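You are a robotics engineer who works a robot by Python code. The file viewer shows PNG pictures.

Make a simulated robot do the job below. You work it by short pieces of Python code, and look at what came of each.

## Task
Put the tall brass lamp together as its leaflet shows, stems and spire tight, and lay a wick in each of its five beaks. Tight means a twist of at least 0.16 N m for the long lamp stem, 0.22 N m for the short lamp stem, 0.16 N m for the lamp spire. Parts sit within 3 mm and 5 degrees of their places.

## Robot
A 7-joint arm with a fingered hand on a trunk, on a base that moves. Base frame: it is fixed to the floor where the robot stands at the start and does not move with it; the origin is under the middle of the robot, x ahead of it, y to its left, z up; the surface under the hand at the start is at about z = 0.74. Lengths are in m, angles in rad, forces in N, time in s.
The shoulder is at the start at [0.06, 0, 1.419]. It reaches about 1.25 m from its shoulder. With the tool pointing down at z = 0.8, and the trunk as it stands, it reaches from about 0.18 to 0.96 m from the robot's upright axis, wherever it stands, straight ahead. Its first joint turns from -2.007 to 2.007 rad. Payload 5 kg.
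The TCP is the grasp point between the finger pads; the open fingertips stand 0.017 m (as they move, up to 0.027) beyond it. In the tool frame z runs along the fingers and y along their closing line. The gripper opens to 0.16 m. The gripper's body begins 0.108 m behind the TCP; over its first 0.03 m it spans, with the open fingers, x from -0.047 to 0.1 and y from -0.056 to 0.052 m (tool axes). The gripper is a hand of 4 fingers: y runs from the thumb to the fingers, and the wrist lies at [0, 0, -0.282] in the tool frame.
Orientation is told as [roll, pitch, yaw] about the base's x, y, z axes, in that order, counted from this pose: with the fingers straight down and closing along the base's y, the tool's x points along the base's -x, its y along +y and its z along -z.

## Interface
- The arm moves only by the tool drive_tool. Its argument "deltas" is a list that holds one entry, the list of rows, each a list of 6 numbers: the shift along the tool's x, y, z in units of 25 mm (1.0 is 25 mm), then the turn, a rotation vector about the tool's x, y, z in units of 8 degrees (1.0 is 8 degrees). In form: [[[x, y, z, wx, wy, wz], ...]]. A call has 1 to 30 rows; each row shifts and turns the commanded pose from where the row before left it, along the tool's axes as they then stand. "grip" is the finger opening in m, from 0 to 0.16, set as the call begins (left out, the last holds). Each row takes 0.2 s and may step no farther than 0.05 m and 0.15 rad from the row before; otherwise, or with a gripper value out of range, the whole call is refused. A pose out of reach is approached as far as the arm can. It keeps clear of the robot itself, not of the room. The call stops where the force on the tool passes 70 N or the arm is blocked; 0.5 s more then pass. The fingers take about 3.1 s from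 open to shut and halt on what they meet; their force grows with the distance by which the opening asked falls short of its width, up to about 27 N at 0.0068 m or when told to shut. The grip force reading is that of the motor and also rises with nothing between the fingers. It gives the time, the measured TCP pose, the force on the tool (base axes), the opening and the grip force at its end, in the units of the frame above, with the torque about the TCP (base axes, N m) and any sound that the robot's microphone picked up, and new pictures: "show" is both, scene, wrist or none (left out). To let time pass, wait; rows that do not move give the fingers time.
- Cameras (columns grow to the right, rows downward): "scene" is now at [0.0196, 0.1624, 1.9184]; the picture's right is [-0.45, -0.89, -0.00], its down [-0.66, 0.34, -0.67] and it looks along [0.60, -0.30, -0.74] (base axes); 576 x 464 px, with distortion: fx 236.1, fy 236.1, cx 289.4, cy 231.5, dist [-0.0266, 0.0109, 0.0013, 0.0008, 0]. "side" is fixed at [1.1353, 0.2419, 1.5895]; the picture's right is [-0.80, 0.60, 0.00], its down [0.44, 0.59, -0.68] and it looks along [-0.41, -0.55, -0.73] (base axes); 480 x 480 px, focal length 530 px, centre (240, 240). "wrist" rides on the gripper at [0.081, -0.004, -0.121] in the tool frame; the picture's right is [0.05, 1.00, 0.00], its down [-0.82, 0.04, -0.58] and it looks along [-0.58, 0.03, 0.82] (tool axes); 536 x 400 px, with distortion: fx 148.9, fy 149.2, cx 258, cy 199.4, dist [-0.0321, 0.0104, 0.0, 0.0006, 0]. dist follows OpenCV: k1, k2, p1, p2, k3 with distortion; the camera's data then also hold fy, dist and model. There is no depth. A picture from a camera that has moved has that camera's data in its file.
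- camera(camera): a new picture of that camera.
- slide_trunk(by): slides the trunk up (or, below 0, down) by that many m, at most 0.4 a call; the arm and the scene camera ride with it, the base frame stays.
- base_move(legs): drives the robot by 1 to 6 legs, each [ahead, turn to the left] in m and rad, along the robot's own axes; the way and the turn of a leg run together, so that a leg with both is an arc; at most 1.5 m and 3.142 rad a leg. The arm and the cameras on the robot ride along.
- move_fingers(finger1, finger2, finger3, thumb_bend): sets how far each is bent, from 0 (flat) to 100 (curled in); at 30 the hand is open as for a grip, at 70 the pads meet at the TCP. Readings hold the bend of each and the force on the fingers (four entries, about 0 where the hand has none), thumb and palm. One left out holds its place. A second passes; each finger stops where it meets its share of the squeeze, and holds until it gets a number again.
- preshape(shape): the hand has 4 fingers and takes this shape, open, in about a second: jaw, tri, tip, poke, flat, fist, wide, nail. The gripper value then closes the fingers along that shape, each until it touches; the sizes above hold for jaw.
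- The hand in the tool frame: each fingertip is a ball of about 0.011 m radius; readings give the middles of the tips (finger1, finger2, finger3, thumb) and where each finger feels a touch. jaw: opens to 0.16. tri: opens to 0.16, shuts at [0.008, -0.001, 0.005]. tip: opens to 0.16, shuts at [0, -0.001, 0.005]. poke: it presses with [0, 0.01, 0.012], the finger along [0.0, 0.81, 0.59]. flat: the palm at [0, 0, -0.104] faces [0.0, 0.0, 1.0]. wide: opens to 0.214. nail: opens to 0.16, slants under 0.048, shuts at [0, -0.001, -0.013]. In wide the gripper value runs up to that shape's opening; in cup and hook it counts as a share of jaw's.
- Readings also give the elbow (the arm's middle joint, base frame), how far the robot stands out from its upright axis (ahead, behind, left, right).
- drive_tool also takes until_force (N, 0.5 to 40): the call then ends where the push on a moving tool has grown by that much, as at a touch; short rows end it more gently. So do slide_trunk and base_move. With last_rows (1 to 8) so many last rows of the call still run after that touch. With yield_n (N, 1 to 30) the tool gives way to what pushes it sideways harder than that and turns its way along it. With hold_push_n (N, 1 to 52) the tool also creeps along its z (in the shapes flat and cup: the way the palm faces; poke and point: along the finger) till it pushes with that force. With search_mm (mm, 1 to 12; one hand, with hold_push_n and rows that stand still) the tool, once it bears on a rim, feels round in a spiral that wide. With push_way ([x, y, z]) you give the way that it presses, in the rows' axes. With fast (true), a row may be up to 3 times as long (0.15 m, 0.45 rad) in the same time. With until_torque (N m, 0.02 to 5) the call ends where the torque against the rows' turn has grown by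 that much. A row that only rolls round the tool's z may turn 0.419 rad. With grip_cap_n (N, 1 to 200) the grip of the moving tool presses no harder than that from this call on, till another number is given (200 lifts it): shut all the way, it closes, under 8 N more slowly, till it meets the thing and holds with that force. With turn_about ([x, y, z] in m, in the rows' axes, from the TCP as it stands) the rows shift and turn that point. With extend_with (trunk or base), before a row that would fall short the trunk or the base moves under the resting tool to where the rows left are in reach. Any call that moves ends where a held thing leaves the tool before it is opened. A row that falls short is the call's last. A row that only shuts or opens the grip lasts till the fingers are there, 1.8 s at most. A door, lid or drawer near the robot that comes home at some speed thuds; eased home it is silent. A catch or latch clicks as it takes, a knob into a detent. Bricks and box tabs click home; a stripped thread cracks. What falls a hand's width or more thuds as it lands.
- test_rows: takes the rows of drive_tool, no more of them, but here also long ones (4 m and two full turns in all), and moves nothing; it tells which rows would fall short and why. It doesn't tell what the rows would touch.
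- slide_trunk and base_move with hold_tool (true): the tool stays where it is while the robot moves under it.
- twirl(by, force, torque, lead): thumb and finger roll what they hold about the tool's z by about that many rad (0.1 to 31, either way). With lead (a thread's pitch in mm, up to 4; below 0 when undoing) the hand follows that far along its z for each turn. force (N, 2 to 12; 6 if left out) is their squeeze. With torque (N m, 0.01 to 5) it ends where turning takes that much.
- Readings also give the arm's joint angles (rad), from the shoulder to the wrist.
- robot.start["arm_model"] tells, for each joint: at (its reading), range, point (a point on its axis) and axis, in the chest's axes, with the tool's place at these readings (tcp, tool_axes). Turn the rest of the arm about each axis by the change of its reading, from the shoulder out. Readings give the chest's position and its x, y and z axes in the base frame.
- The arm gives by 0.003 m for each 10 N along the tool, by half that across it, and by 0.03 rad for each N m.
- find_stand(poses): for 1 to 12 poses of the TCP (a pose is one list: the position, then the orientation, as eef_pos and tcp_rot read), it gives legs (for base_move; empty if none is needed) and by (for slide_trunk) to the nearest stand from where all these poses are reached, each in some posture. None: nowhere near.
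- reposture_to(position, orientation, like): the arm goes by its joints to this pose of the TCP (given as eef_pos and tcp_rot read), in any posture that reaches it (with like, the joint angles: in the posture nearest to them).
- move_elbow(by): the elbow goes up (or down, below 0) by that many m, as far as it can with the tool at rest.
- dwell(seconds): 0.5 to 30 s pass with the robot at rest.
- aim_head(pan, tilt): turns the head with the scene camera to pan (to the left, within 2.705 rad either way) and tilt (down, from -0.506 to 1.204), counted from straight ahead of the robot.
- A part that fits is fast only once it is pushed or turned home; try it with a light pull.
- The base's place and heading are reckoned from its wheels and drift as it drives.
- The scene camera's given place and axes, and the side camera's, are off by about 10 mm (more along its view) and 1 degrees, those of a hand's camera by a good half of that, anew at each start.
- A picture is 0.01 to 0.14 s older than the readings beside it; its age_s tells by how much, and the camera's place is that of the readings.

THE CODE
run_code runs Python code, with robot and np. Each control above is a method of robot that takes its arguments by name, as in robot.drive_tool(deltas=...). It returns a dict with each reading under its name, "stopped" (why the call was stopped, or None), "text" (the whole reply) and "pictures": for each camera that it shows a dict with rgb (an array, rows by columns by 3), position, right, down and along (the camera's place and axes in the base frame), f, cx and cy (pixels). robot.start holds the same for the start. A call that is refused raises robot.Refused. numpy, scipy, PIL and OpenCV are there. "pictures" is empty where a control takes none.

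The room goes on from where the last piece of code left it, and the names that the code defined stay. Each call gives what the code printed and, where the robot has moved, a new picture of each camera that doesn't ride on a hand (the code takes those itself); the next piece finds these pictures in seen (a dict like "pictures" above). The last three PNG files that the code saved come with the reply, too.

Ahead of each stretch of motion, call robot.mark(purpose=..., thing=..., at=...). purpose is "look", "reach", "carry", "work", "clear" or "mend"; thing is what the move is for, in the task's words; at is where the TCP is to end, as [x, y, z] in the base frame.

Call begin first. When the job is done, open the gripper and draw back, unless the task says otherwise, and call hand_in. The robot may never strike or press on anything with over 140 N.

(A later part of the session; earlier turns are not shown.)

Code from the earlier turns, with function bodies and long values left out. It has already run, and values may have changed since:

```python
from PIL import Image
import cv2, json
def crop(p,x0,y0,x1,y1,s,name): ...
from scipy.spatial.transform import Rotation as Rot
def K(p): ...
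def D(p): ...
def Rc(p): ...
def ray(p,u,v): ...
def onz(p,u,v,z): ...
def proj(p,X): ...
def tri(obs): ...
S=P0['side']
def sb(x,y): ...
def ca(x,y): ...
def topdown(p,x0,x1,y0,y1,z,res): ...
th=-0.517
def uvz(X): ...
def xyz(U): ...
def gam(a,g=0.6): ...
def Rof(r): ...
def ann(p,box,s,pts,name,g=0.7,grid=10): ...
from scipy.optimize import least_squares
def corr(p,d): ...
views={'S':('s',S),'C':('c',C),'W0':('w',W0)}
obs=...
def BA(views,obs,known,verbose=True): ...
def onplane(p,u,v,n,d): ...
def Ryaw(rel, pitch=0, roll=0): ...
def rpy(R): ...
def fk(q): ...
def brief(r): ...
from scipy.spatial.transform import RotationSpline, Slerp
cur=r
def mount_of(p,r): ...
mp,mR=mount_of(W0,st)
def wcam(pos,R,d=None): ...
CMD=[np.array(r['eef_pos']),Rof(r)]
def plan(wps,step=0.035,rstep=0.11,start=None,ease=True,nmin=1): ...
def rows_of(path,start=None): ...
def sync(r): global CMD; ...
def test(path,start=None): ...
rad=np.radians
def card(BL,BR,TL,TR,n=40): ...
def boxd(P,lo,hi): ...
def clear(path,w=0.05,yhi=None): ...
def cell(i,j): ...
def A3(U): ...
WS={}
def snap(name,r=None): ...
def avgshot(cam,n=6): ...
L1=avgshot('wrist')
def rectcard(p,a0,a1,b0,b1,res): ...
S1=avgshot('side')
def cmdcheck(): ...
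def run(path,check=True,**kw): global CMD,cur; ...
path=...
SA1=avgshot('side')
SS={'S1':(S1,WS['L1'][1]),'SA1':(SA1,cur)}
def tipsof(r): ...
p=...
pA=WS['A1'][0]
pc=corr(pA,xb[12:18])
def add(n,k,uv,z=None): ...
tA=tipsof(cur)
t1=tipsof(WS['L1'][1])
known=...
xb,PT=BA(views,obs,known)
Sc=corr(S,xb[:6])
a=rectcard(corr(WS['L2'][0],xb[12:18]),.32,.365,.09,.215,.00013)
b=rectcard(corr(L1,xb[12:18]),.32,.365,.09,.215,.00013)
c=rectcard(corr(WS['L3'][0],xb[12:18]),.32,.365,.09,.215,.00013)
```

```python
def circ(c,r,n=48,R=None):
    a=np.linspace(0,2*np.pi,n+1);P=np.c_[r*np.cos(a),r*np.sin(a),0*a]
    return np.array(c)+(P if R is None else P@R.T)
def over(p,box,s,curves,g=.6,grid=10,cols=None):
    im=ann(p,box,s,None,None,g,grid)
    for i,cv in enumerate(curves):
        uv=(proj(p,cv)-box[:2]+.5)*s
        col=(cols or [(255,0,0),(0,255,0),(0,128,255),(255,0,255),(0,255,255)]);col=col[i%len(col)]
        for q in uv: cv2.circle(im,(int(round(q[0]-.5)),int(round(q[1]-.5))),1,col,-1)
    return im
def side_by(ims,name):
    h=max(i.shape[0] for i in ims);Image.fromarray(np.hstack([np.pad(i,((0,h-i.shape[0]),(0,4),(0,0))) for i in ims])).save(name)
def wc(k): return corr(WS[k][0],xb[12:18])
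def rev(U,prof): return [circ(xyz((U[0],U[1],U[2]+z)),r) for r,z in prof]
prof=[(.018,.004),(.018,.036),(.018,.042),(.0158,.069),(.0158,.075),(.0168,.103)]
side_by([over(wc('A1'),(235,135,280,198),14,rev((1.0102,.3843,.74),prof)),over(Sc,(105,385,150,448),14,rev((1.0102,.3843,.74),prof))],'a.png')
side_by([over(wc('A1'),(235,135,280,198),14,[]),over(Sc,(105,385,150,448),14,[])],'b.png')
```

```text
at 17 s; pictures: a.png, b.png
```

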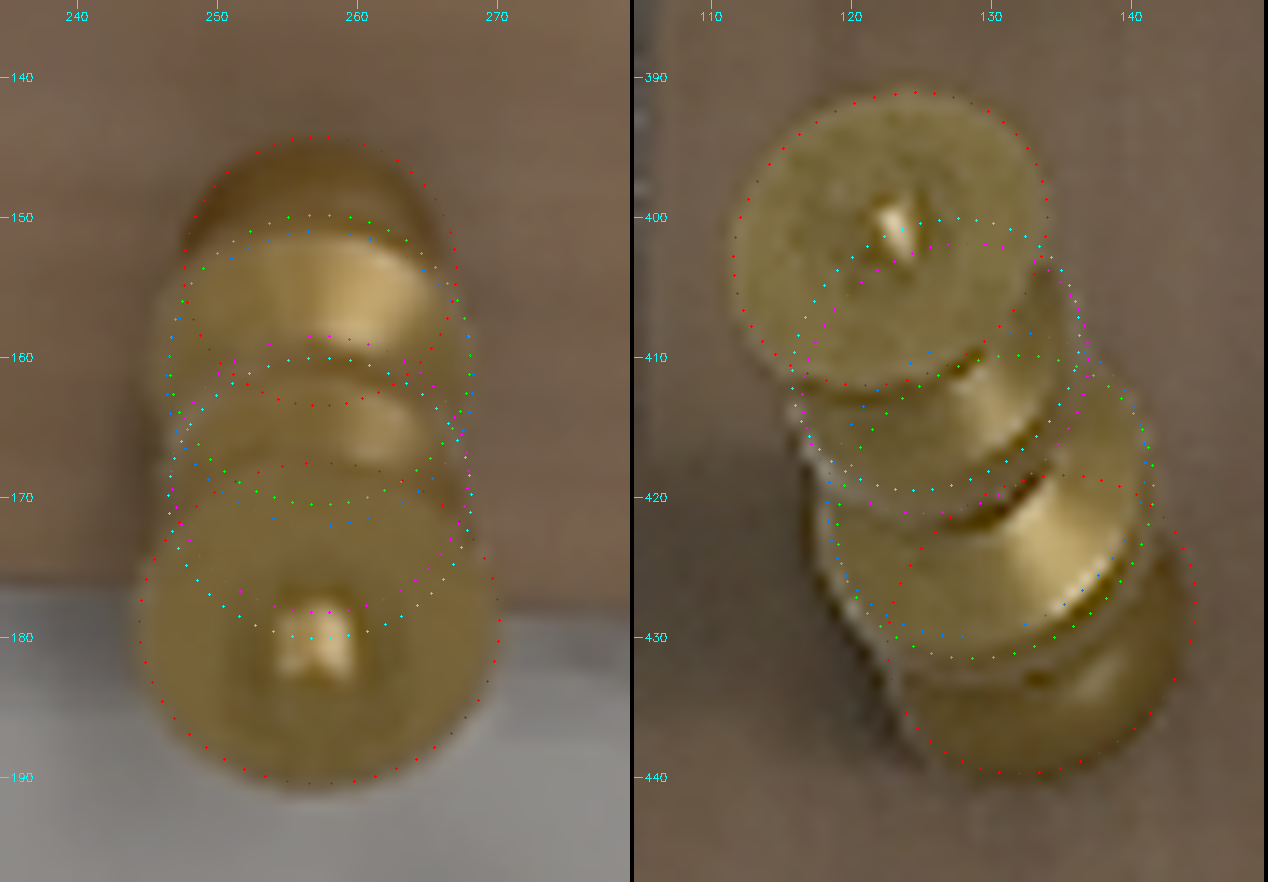

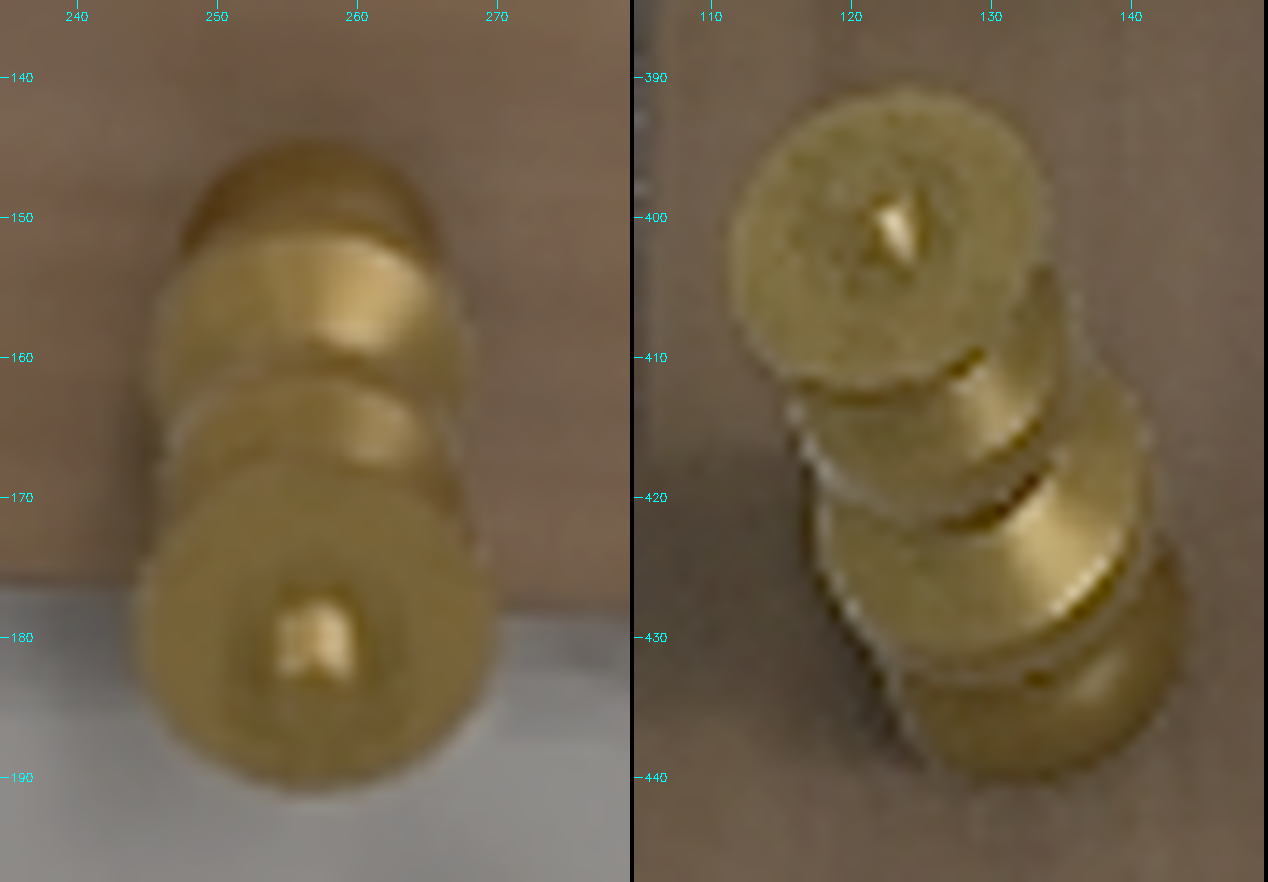

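```python
U=(1.0103,.3853,.818)
robot.mark(purpose='reach',thing='long lamp stem',at=A3(U))
path=plan([((1.008,.3853,.865),Ryaw(0)),(U,Ryaw(0))],step=.022)
r=run(path,grip=0.048)
p=avgshot('wrist');WS['A2']=(p,cur);print(cur['fingertips'])
profA=[(.018,.004),(.0187,.041),(.015,.077),(.017,.103)]
side_by([over(wc('A2'),(190,130,330,260),7,rev((1.0106,.3838,.74),profA)+[tipsof(cur)])],'a.png')
```

```text
t 19.1 stop None uvz [1.0106 0.3847 0.8211] yawrel 0.1 zaxis [-0.001 -0.001 -1.   ] F [0.1, -0.1, -0.7] T [0.0, 0.03, 0.01] w 0.0464 ff 0.1 q [-0.4   1.45 -0.13  1.03  0.21  0.67 -1.28]
  err mm [ 0.3 -0.6  3.1] rot [-0.001  0.001  0.002]
  TEXT ["joints allow a turn about the tool's z of: [4.712, -2.269]"]
[[0.0299, 0.1243, -0.0143], [-0.0005, 0.034, 0.0055], [-0.0298, 0.1245, -0.0144], [-0.0001, -0.0364, 0.0049]]
at 19 s; pictures: scene, side, a.png
```

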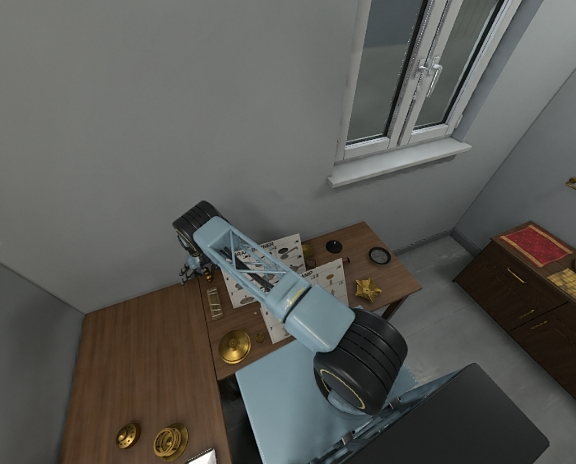

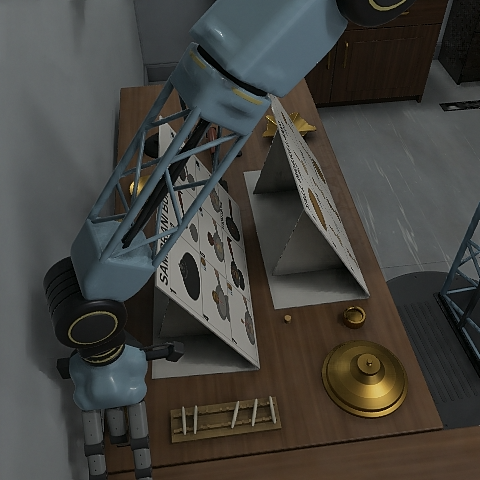

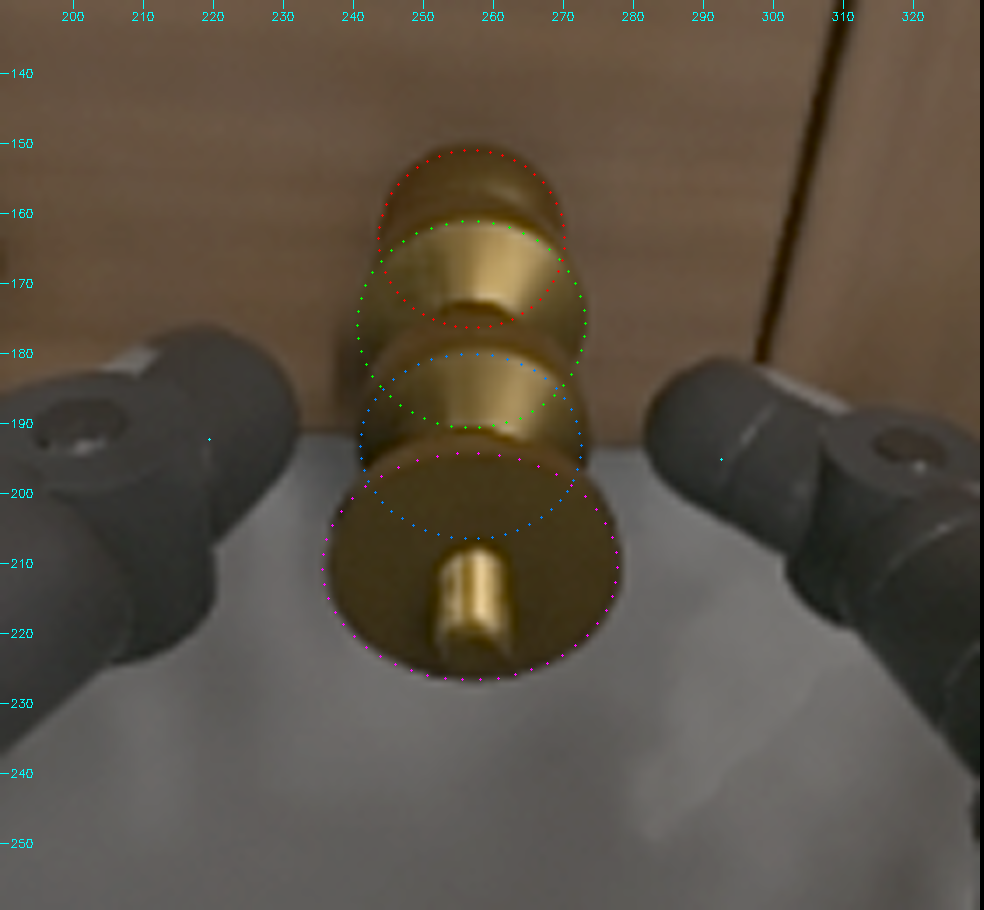

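```python
mpm=np.mean([mount_of(p,r_)[0] for p,r_ in WS.values()],0);mRm=Rot.from_matrix([mount_of(p,r_)[1] for p,r_ in WS.values()]).mean().as_matrix();print(mpm)
def campose(p):
    U_,_,V_=np.linalg.svd(Rc(p));R=U_@V_@mRm.T;return np.array(p['position'])-R@mpm,R
def pose(k=None):
    p=WS[k][0] if k else robot.camera(camera='wrist')['pictures']['wrist']
    a,R=campose(p);print('campose',uvz(a),'z',uvz(R[:,2]).round(4),'vs CMD',(uvz(a-CMD[0])*1000).round(1),uvz(Rot.from_matrix(R@CMD[1].T).as_rotvec()).round(4));return a,R
a,R=pose('A2')
def hold(n=1): return [(CMD[0].copy(),CMD[1].copy())]*n
def shift(dU,n=1,R=None):
    return [(CMD[0]+xyz(dU)*(i+1)/n,CMD[1] if R is None else Slerp([0,1],Rot.from_matrix([CMD[1],R]))((i+1)/n).as_matrix()) for i in range(n)]
r=run(shift((0,0,.8165-a[2])))
r=run(hold(1),grip=0.0,check=False)
print(r['text'])
p=avgshot('wrist');WS['A3']=(p,cur);pose('A3')
side_by([over(wc('A3'),(190,130,330,260),7,rev((1.0106,.3838,.74),profA)+[tipsof(cur)])],'a.png')
```

```text
[ 0.0812 -0.0035 -0.1211]
campose [1.0093 0.3847 0.8197] z [ 0.0006  0.0018 -1.    ] vs CMD [-1.  -0.6  1.7] [ 0.0018 -0.0006 -0.    ]
t 19.6 stop None uvz [1.0095 0.3842 0.8162] yawrel 0.1 zaxis [ 0.001 -0.001 -1.   ] F [-0.5, -0.2, 0.3] T [0.0, -0.01, 0.0] w 0.0464 ff 0.0 q [-0.4   1.46 -0.13  1.03  0.21  0.66 -1.28]
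  err mm [-0.8 -1.1  1.4] rot [-0.001 -0.001  0.002]
  TEXT ["joints allow a turn about the tool's z of: [4.712, -2.269]"]
t 22.2 stop None uvz [1.0093 0.3844 0.8151] yawrel 0.1 zaxis [-0.001 -0.001 -1.   ] F [-0.2, 0.3, -0.1] T [0.02, -0.01, -0.01] w 0.0276 ff 27.1 q [-0.4   1.46 -0.13  1.03  0.21  0.66 -1.28]
  err mm [-1.  -0.9  0.3] rot [-0.001  0.001  0.002]
  TEXT ['mean force: [-0.15, -0.05, 0.03]', 'touch: [-, [0.0002, 0.0168, 0.0059], -, [0.0001, -0.0147, 0.0031]]', "joints allow a turn about the tool's z of: [4.712, -2.269]"]
time_s: 22.2
eef_pos: [1.0674, -0.1647, 0.8151]
tcp_rot: [-0.001, 0.001, -0.515]
ft_force: [-0.2, 0.3, -0.1]
mean force: [-0.15, -0.05, 0.03]
ft_torque: [0.02, -0.01, -0.01]
width: 0.0276
finger_force: 27.1
shape: tip
bend: [24.0, 64.0, 22.0, 63.0]
finger forces: [0.0, 23.9, 0.1, 0.0, 23.8, 0.0]
fingertips: [[0.0306, 0.0979, 0.0031], [-0.0009, 0.0226, 0.0062], [-0.0296, 0.0999, 0.0028], [0.0, -0.0253, 0.0025]]
touch: [-, [0.0002, 0.0168, 0.0059], -, [0.0001, -0.0147, 0.0031]]
joint angles: [-0.401, 1.459, -0.129, 1.028, 0.208, 0.665, -1.285]
elbow: [0.7563, -0.1035, 1.4341]
joints allow a turn about the tool's z of: [4.712, -2.269]
trunk travel left (down, up): [-0.774, 0.216]
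robot x, y, heading: [0.2005, -0.0469, -0.451]
stands out: [0.894, 0.31, 0.383, 0.35]
chest position: [0.2023, -0.0455, 1.4212]
chest axes: [[0.9004, -0.435, -0.0003], [0.435, 0.9004, -0.0003], [0.0004, 0.0001, 1.0]]
head pan, tilt: [-0.469, 0.833]
campose [1.0089 0.3847 0.8158] z [ 0.0014  0.0001 -1.    ] vs CMD [-1.4 -0.6  1.1] [ 0.0001 -0.0014  0.0016]
at 22 s; pictures: scene, side, a.png
```

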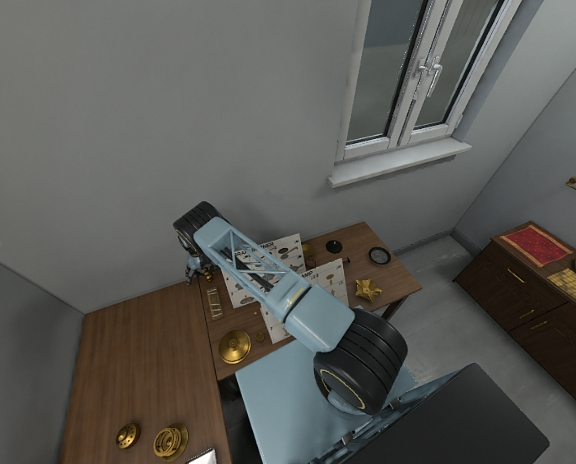

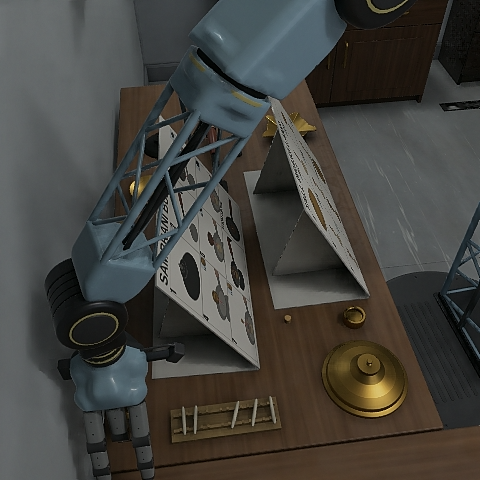

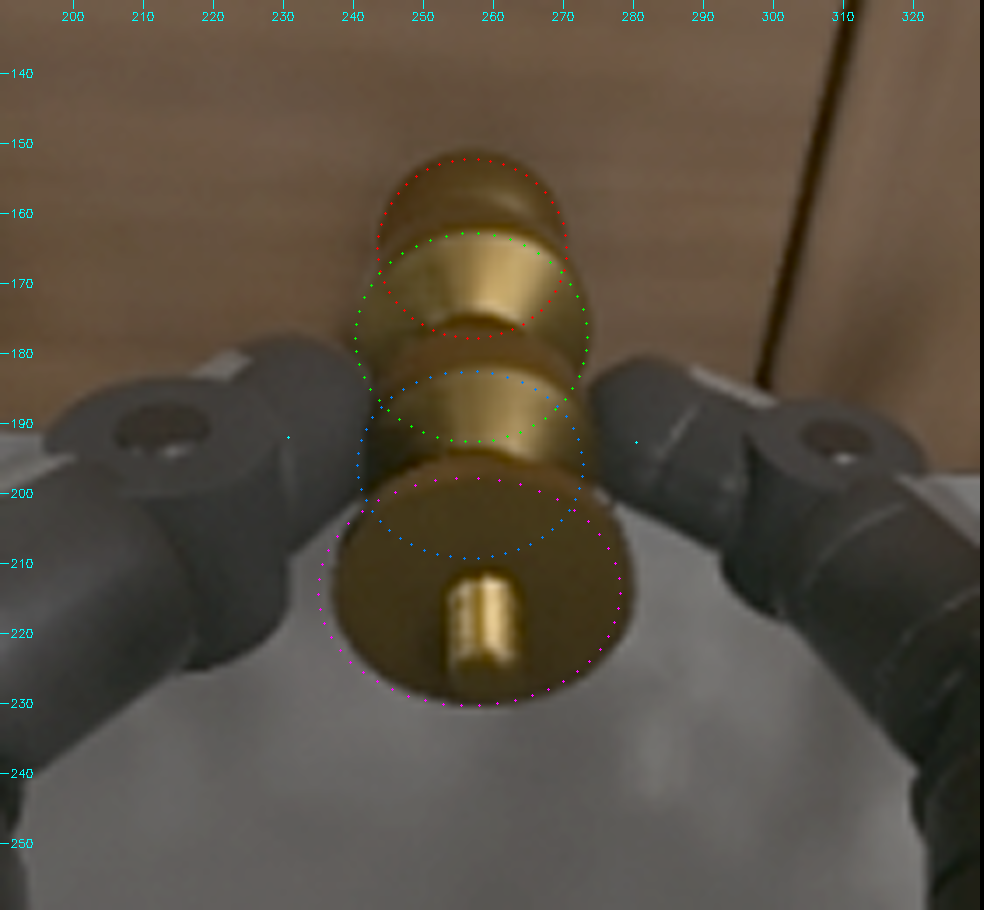

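```python
CMD[0]=CMD[0]+xyz((-.001,-.0007,.001))
U=(.609,.346,.892)
robot.mark(purpose='carry',thing='long lamp stem',at=A3((.609,.346,.875)))
path=plan([((1.008,.387,.84),Ryaw(0)),((.96,.415,.895),Ryaw(0)),((.80,.42,.92),Ryaw(rad(15))),((.66,.36,.915),Ryaw(rad(50))),(U,Ryaw(rad(60)))],step=.03)
clear(path,.03,.11)
r=run(path)
p=avgshot('wrist');WS['F1']=(p,cur);pose('F1');SF=avgshot('side');SS['F1']=(SF,cur);print(cur.get('touch'))
crop(p,0,0,536,400,2,'c.png')
def tool_rev(k,c,prof,tilt=(0,0)):
    a,R=campose(WS[k][0]);R2=R@Rot.from_rotvec([tilt[0],tilt[1],0]).as_matrix()
    return [circ(a+R@np.array(c)+R2@np.array([0,0,-z]),r_,R=R2) for r_,z in prof]
footc=[circ(xyz((.609,.346,.791)),.018),circ(xyz((.609,.346,.744)),.075)]
cv=tool_rev('F1',(-.0012,-.001,.0758),profA,(.012,0))+footc
side_by([over(wc('F1'),(215,110,305,240),7,cv),over(corr(SF,xb[:6]),(340,300,420,400),9,cv)],'a.png')
```

```text
leaflet mm [ 39  41  51  44  44  44  44  47  54  66  77  86  95 106 119 114 112 112 112] wall min 17
t 26.7 stop None uvz [0.6097 0.3446 0.8923] yawrel 60.0 zaxis [ 0.003 -0.004 -1.   ] F [1.4, 0.0, -4.1] T [0.0, -0.01, 0.01] w 0.0276 ff 27.2 q [-0.64  1.03 -0.02  2.2  -0.19 -0.09 -1.74]
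  err mm [ 0.7 -1.4  0.3] rot [-0.004 -0.003 -0.   ]
  TEXT ['touch: [-, [-0.0001, 0.0165, 0.0057], -, [0.0001, -0.0145, 0.0031]]', "joints allow a turn about the tool's z of: [6.283, -2.793]"]
campose [0.609  0.3465 0.8932] z [ 0.0025 -0.0026 -1.    ] vs CMD [-0.   0.5  1.2] [-0.0026 -0.0025  0.0001]
[None, [-0.0001, 0.0165, 0.0057], None, [0.0001, -0.0145, 0.0031]]
at 27 s; pictures: scene, side, c.png, a.png
```

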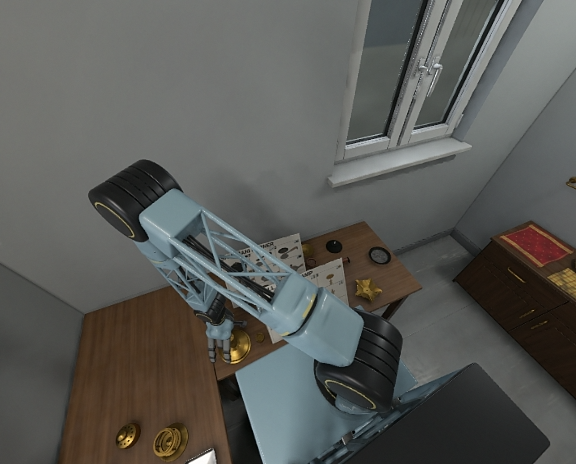

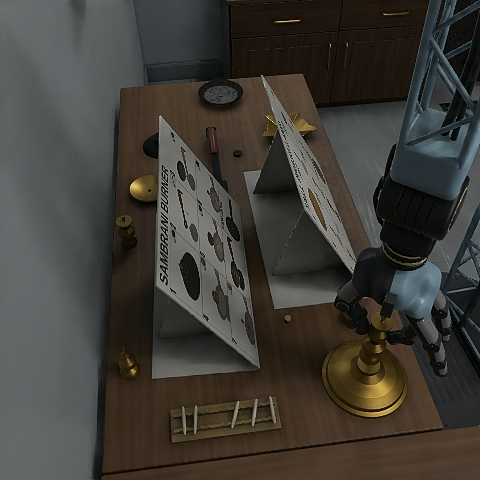

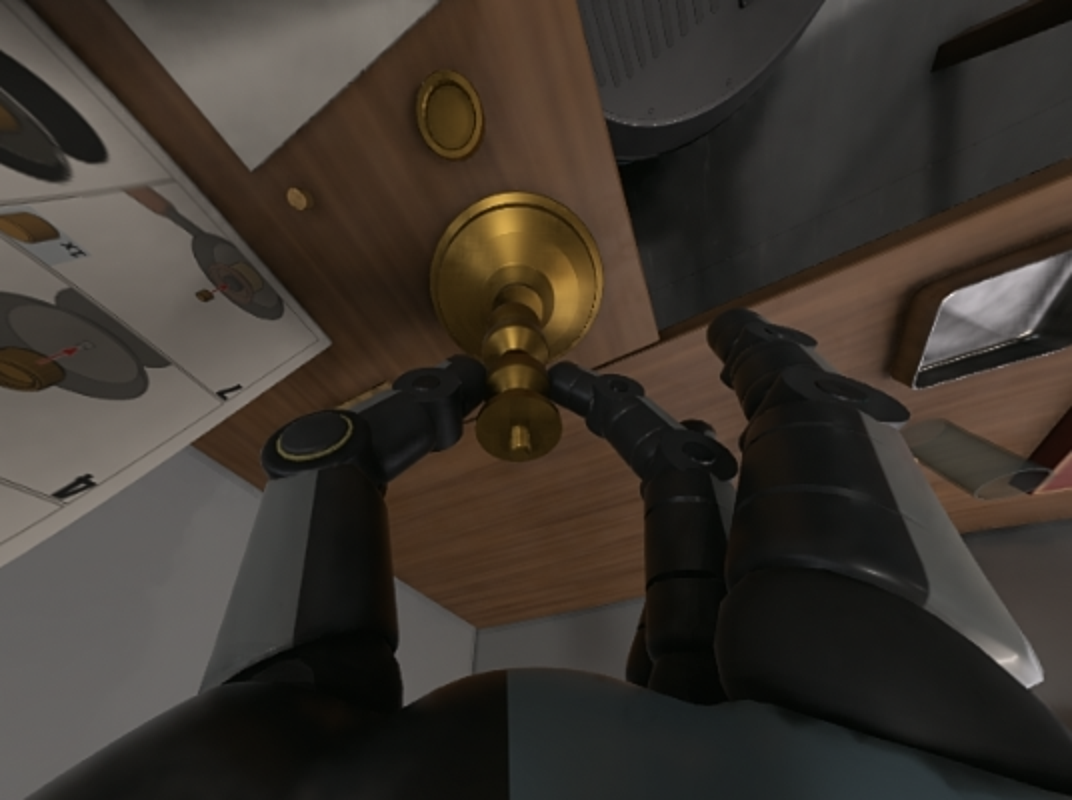

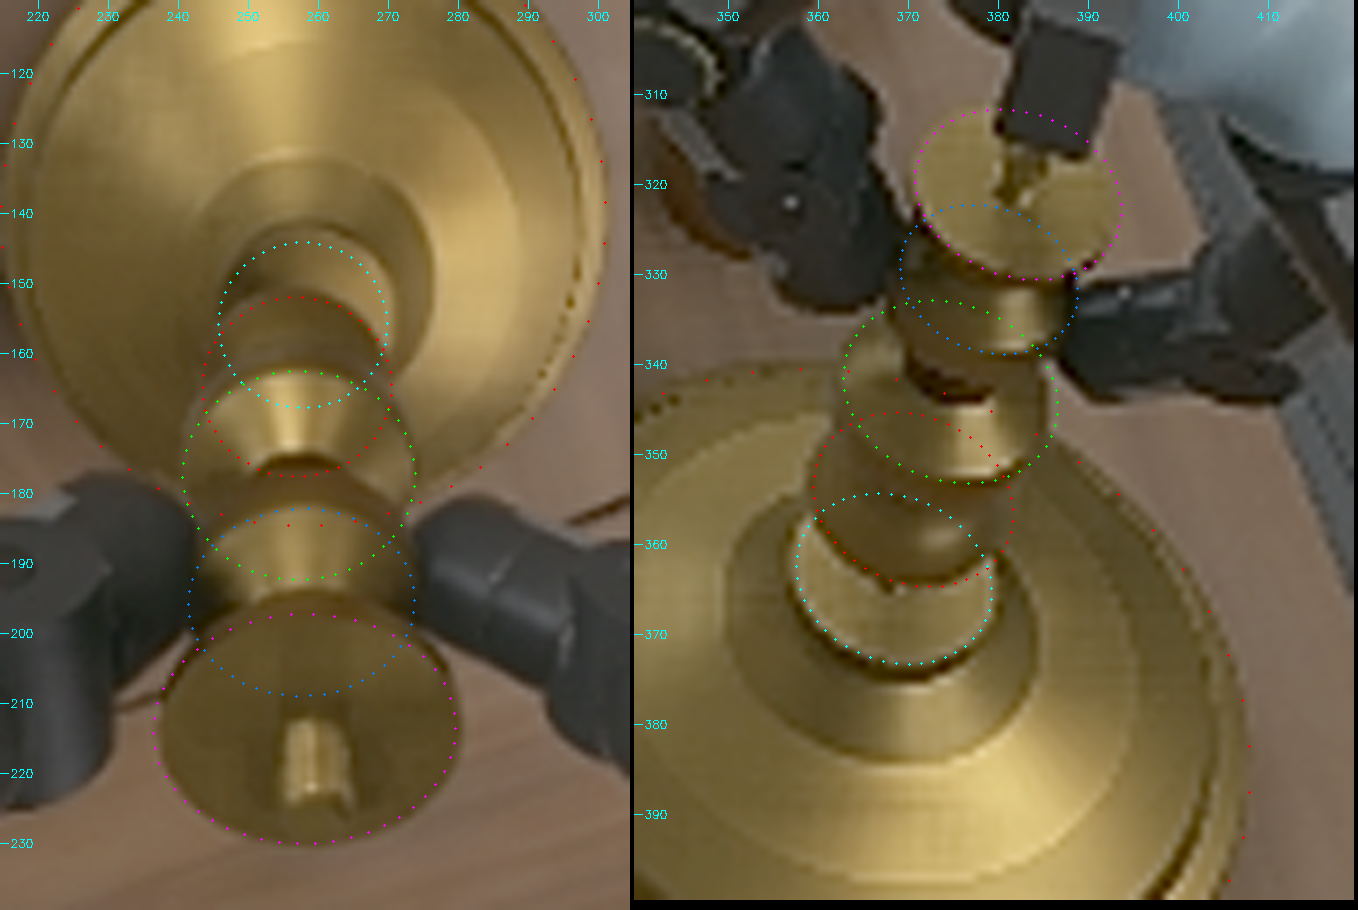

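```python
from scipy.ndimage import map_coordinates, gaussian_filter
def edges(p,c,r,a0,a1,R=None,rng=2.0,n=40,sign=0,ch=None,sm=.5):
    """edge points near the projected circle; angles (deg) counted in the uv frame"""
    g=p['rgb'].astype(float);g=g.mean(2) if ch is None else g@np.array(ch,float)
    g=gaussian_filter(g,sm)
    a=rad(np.linspace(a0,a1,n))+th
    def P(a):
        X=np.c_[r*np.cos(a),r*np.sin(a),0*a];return proj(p,np.array(c)+(X if R is None else X@R.T))
    q=P(a);t=P(a+1e-3)-q;t/=np.linalg.norm(t,axis=1)[:,None];nn=np.c_[t[:,1],-t[:,0]]
    nn*=np.sign(((q-proj(p,c))*nn).sum(1))[:,None]
    s=np.arange(-rng,rng+.01,.05);out=[]
    for qi,ni in zip(q,nn):
        pts=qi+s[:,None]*ni;v=map_coordinates(g,[pts[:,1],pts[:,0]],order=3,mode='nearest');d=np.gradient(v,s)
        d=np.abs(d) if sign==0 else d*sign;k=d.argmax()
        if 0<k<len(s)-1 and d[k]>1.2: out.append(pts[k])
    return np.array(out)
def fitc(sets,z,r=None,c0=None):
    """sets: [(cam,pts)] -> u,v,(r) of a level circle at height z (z None: free)"""
    def un(x): return x[0],x[1],(x[2] if z is None else z),(x[3] if r is None else r)
    rays=[(np.array(p['position']),np.array([ray(p,*q) for q in pts])) for p,pts in sets]
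    def f(x):
        u,v,zz,rr=un(x);c=xyz((u,v,zz))
        return np.concatenate([np.linalg.norm(o+d*((zz-o[2])/d[:,2])[:,None]-c,axis=1)-rr for o,d in rays])*1000
    s=least_squares(f,np.array(c0,float),loss='soft_l1',f_scale=.3,x_scale=.001)
    return np.array(un(s.x)),round(float(np.std(s.fun)),2),len(s.fun)
W=wc('F1');SFc=corr(SF,xb[:6]);Sc=corr(S1,xb[:6])
def mark_pts(p,box,s,sets):
    return ann(p,box,s,np.concatenate(sets),None,.6)
eW0=edges(W,xyz((.609,.346,.744)),.0755,100,390,n=80,ch=(1,1,-2),sign=-1)
eW1=edges(W,xyz((.609,.346,.791)),.019,160,320,rng=1.3,sign=-1)
eW2=edges(W,xyz((.609,.346,.776)),.0295,140,340,rng=2,sign=1)
eS0=edges(Sc,xyz((.609,.346,.744)),.0755,0,360,n=80,ch=(1,1,-2),sign=-1)
eS1=edges(Sc,xyz((.609,.346,.791)),.0185,-30,150,rng=1.3,sign=-1)
eS2=edges(Sc,xyz((.609,.346,.776)),.0295,-30,150,rng=2,sign=1)
a,R=campose(WS['F1'][0]);cb=a+R@np.array((-.0012,-.001,.0758));print('stem bottom guess',uvz(cb))
eWb=edges(W,cb+[0,0,.003],.018,170,310,rng=1.5,sign=1);eSb=edges(SFc,cb+[0,0,.001],.018,-10,130,rng=1.5,sign=1)
eWm=edges(W,cb+[0,0,.041],.0187,170,310,rng=1.5,sign=-1);eSm=edges(SFc,cb+[0,0,.041],.0187,-10,130,rng=1.5,sign=-1)
eWt=edges(W,cb+[0,0,.103],.017,-20,140,rng=1.8,sign=1);eSt=edges(SFc,cb+[0,0,.103],.017,-60,180,rng=1.8,sign=-1)
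for n,a_,b_,z0,r0 in [('foot rim',eW0,eS0,.744,.075),('foot top',eW1,eS1,.791,.019),('foot mid',eW2,eS2,.776,.03),('stem bot',eWb,eSb,cb[2]+.002,.018),('stem mid',eWm,eSm,cb[2]+.041,.018),('stem top',eWt,eSt,cb[2]+.103,.017)]:
    print(n,'both',fitc([(W,a_),(Sc,b_)],None,None,(.609,.346,z0,r0)),'W',fitc([(W,a_)],z0,None,(.609,.346,z0,r0)),'S',fitc([(Sc,b_)],z0,None,(.609,.346,z0,r0)))
side_by([mark_pts(W,(205,90,310,240),6,[eW0,eW1,eW2,eWb,eWm,eWt]),mark_pts(SFc,(315,300,415,425),7,[eS0,eS1,eS2,eSb,eSm,eSt])],'a.png')
```

```text
stem bottom guess [0.6107 0.3469 0.8174]
foot rim both (array([0.6088, 0.345 , 0.7462, 0.0743]), 0.79, 143) W (array([0.6089, 0.3457, 0.744 , 0.0749]), 0.8, 77) S (array([0.6084, 0.3437, 0.744 , 0.0743]), 0.73, 66)
foot top both (array([0.6083, 0.3448, 0.7906, 0.0192]), 0.3, 62) W (array([0.6073, 0.3446, 0.791 , 0.0186]), 0.17, 22) S (array([0.6088, 0.3452, 0.791 , 0.0189]), 0.25, 40)
foot mid both (array([0.6083, 0.3452, 0.7723, 0.0297]), 0.49, 77) W (array([0.6071, 0.3441, 0.776 , 0.029 ]), 0.51, 37) S (array([0.6098, 0.347 , 0.776 , 0.0296]), 0.27, 40)
stem bot both (array([0.6108, 0.3456, 0.8168, 0.0172]), 0.79, 71) W (array([0.6097, 0.3453, 0.8194, 0.0169]), 0.59, 31) S (array([0.6122, 0.3471, 0.8194, 0.017 ]), 0.51, 40)
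stem mid both (array([0.6107, 0.3466, 0.8584, 0.0183]), 0.59, 79) W (array([0.6106, 0.3472, 0.8584, 0.0186]), 0.52, 39) S (array([0.6117, 0.3475, 0.8584, 0.0173]), 0.46, 40)
stem top both (array([0.6095, 0.3474, 0.9209, 0.0172]), 0.92, 58) W (array([0.6093, 0.3486, 0.9204, 0.0169]), 0.11, 25) S (array([0.6098, 0.347 , 0.9204, 0.017 ]), 1.04, 33)
at 27 s; pictures: a.png
```

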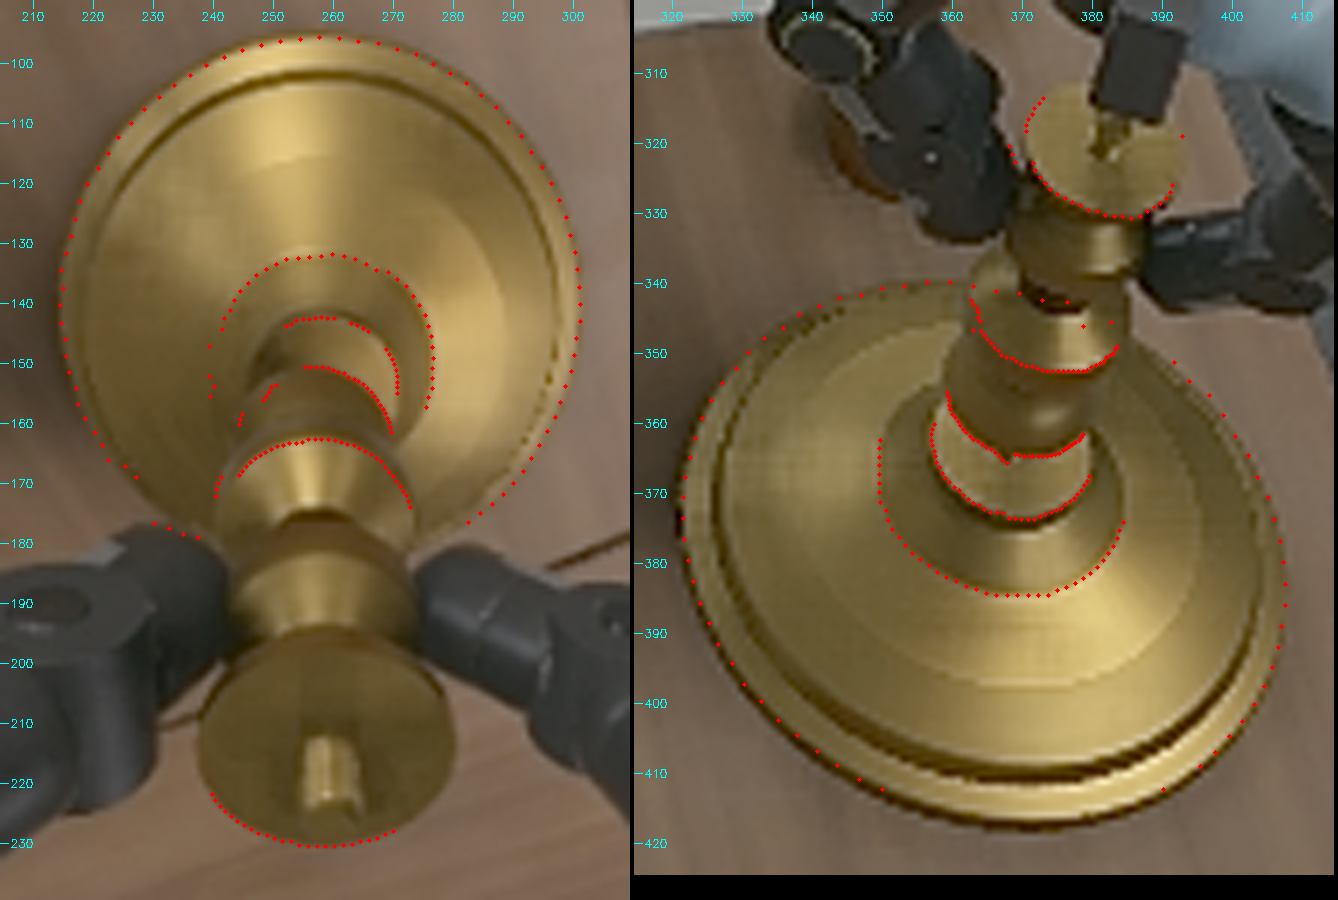

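```python
robot.mark(purpose='carry',thing='long lamp stem',at=A3((.6065,.345,.872)))
p0=CMD[0].copy();R_=CMD[1]
path=[(p0+xyz(d),R_) for d in [(-.0015,-.0005,-.005),(-.0025,-.0008,-.010)]+[(-.0025,-.0008,-z) for z in np.arange(.013,.0301,.002)]]
r=run(path,until_force=4)
a,R=pose();print('stem bottom z',a[2]-.0758,cur.get('touch'))
p=avgshot('wrist');WS['F2']=(p,cur);SF=avgshot('side');SS['F2']=(SF,cur)
cv=tool_rev('F2',(-.0012,-.001,.0758),profA,(.012,0))+[circ(xyz((.6084,.345,.7906)),.019)]
side_by([over(wc('F2'),(215,110,305,240),7,cv),over(corr(SF,xb[:6]),(340,300,420,400),9,cv)],'a.png')
```

```text
t 28.8 stop stopped in row 8: the force on the tool changed by as much as was asked; the commanded pose now lies on the row's line, as far along as the tool got uvz [0.6068 0.344  0.8724] yawrel 59.9 zaxis [-0.001 -0.003 -1.   ] F [-1.3, -1.3, -5.5] T [0.09, 0.07, 0.0] w 0.0276 ff 27.3 q [-0.64  1.08 -0.03  2.18 -0.2  -0.12 -1.73]
  err mm [ 0.3 -1.2  9.4] rot [-0.003  0.001 -0.001]
  TEXT ['touch: [-, [0.0001, 0.0154, 0.0059], -, [0.0005, -0.0163, 0.003]]', "joints allow a turn about the tool's z of: [6.283, -2.793]", "stopped in row 8: the force on the tool changed by as much as was asked; the commanded pose now lies on the row's line, as far along as the tool got"]
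campose [0.608  0.3441 0.8728] z [-0.0024 -0.0004 -1.    ] vs CMD [1.2 0.1 0.4] [ 0.0027  0.0018 -0.0001]
stem bottom z 0.7969706655736654 [None, [0.0001, 0.0154, 0.0059], None, [0.0005, -0.0163, 0.003]]
at 29 s; pictures: scene, side, a.png
```

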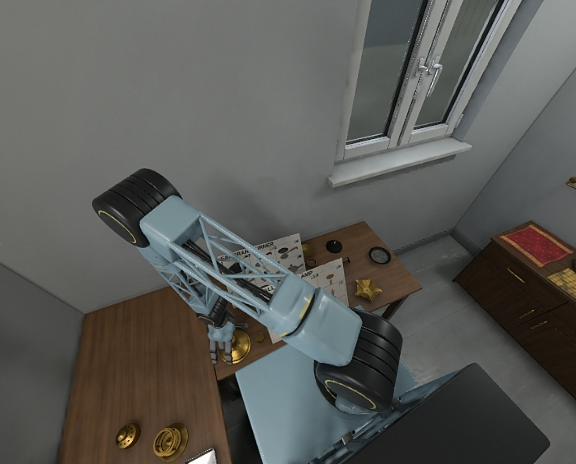

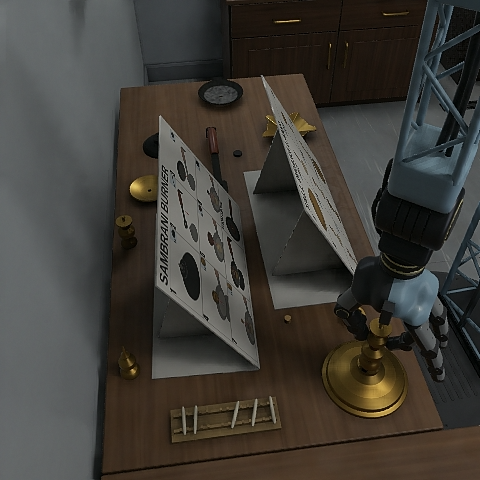

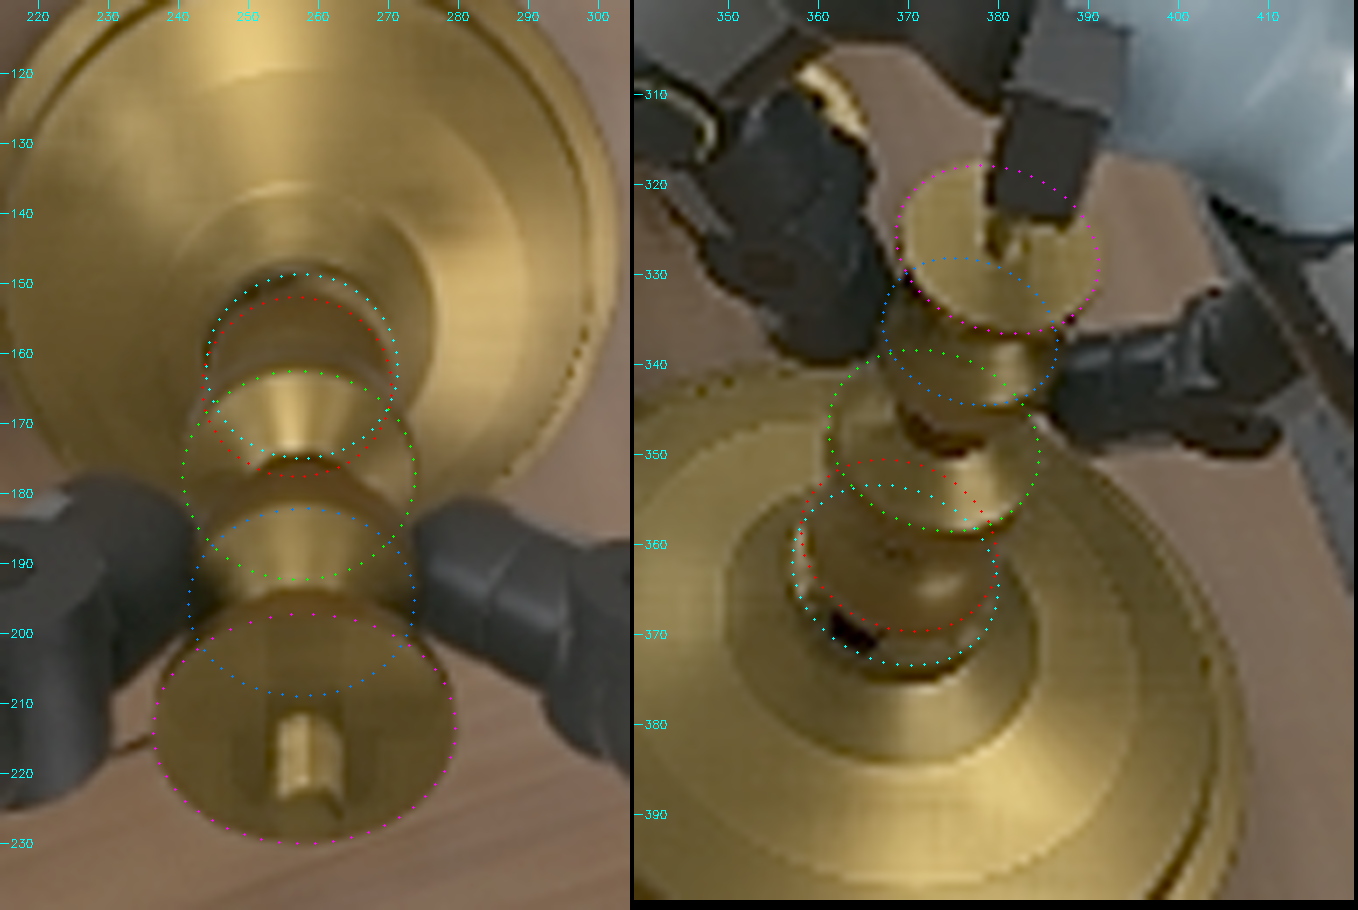

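```python
robot.mark(purpose='work',thing='long lamp stem',at=A3((.608,.345,.866)))
r=robot.twirl(by=12.6,force=8,torque=0.21,lead=1.5);cur=r;brief(r);print(r['text'])
a,R=pose()
p=avgshot('wrist');WS['F3']=(p,cur);SF=avgshot('side');SS['F3']=(SF,cur)
cv=rev((.6084,.345,.7906),profA)
side_by([over(wc('F3'),(215,110,305,240),7,cv),over(corr(SF,xb[:6]),(340,300,420,400),9,cv)],'a.png')
```

```text
t 74.7 stop None uvz [0.6091 0.3455 0.8693] yawrel -122.6 zaxis [ 0.003 -0.005 -1.   ] F [0.6, 0.6, 0.5] T [0.03, -0.03, -0.03] w 0.0357 ff 0.0 q [-0.42  1.1   0.2   2.18  0.97 -0.22  0.18]
time_s: 74.7
eef_pos: [0.7003, -0.0007, 0.8693]
tcp_rot: [0.005, -0.003, -2.656]
ft_force: [0.6, 0.6, 0.5]
mean force: [0.03, 0.31, 0.21]
ft_torque: [0.03, -0.03, -0.03]
width: 0.0357
finger_force: 0.0
shape: tip
bend: [2.0, 61.0, 1.0, 61.0]
finger forces: [0.0, 0.0, 0.1, 0.1, 0.1, 0.0]
fingertips: [[0.03, 0.1236, -0.0145], [0.0004, 0.0279, 0.0065], [-0.0305, 0.1256, -0.0154], [-0.0005, -0.0317, 0.0056]]
joint angles: [-0.417, 1.098, 0.199, 2.178, 0.974, -0.22, 0.18]
elbow: [0.7205, -0.0787, 1.6063]
trunk travel left (down, up): [-0.774, 0.216]
robot x, y, heading: [0.2005, -0.0469, -0.451]
stands out: [0.567, 0.31, 0.353, 0.35]
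chest position: [0.2022, -0.0454, 1.4175]
chest axes: [[0.9004, -0.435, -0.0001], [0.435, 0.9004, -0.0002], [0.0002, 0.0002, 1.0]]
head pan, tilt: [-0.469, 0.833]
fingers rolled: 12.601
strokes: 5
campose [0.6068 0.3463 0.8697] z [ 0.0017 -0.0074 -1.    ] vs CMD [-0.   2.3 -2.7] [-0.0017  0.0163  3.0981]
at 75 s; pictures: scene, side, a.png
```

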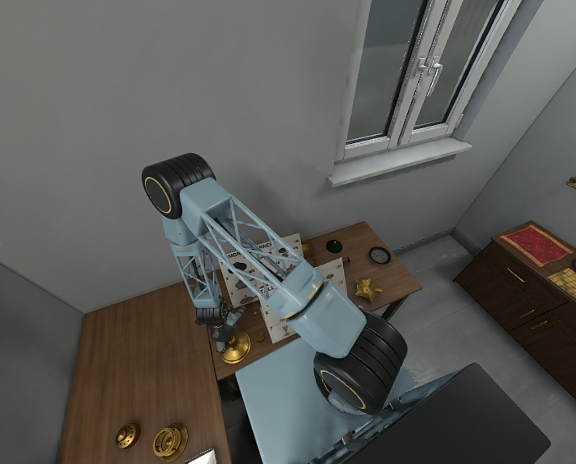

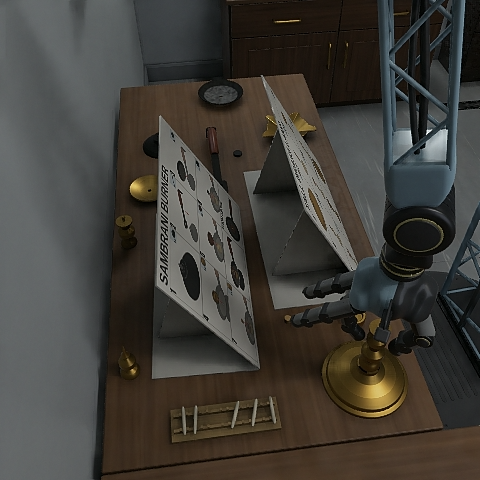

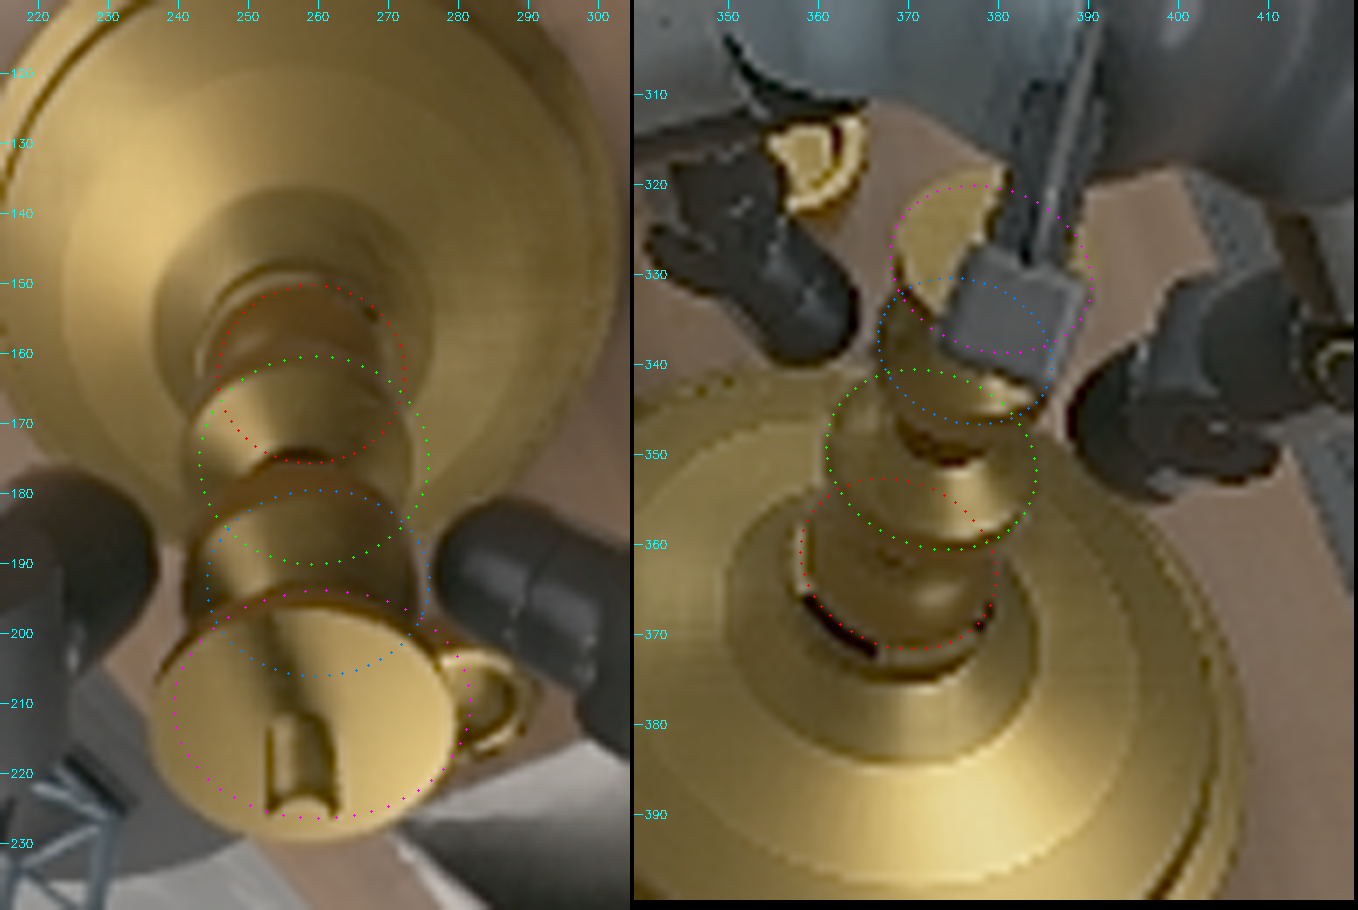

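```python
r=robot.twirl(by=22,force=8,torque=0.21,lead=1.5);cur=r;brief(r);print(r['text'][-420:])
a,R=pose()
p=avgshot('wrist');WS['F4']=(p,cur);SF=avgshot('side');SS['F4']=(SF,cur)
cv=rev((.6084,.345,.7906),profA)
side_by([over(wc('F4'),(215,110,305,240),7,cv),over(corr(SF,xb[:6]),(340,300,420,400),9,cv)],'a.png')
```

```text
t 145.3 stop the twist at the wrist rose to the torque asked for uvz [0.6082 0.344  0.858 ] yawrel -147.9 zaxis [-0.001 -0.017 -1.   ] F [-0.7, 0.2, -0.8] T [-0.01, -0.01, 0.03] w 0.0413 ff 0.1 q [-0.39  1.13  0.22  2.16  1.04 -0.25  0.54]
lbow: [0.7241, -0.0923, 1.5922]
trunk travel left (down, up): [-0.772, 0.218]
robot x, y, heading: [0.2005, -0.0469, -0.451]
stands out: [0.577, 0.31, 0.35, 0.35]
chest position: [0.2022, -0.0454, 1.4175]
chest axes: [[0.9004, -0.435, -0.0001], [0.435, 0.9004, -0.0002], [0.0002, 0.0001, 1.0]]
head pan, tilt: [-0.469, 0.833]
fingers rolled: 12.863
strokes: 8
stopped: the twist at the wrist rose to the torque asked for
campose [0.6054 0.3452 0.8594] z [ 0.0006 -0.0169 -0.9999] vs CMD [ -1.4   1.2 -13. ] [-0.0045  0.0261  2.6528]
at 145 s; pictures: scene, side, a.png
```

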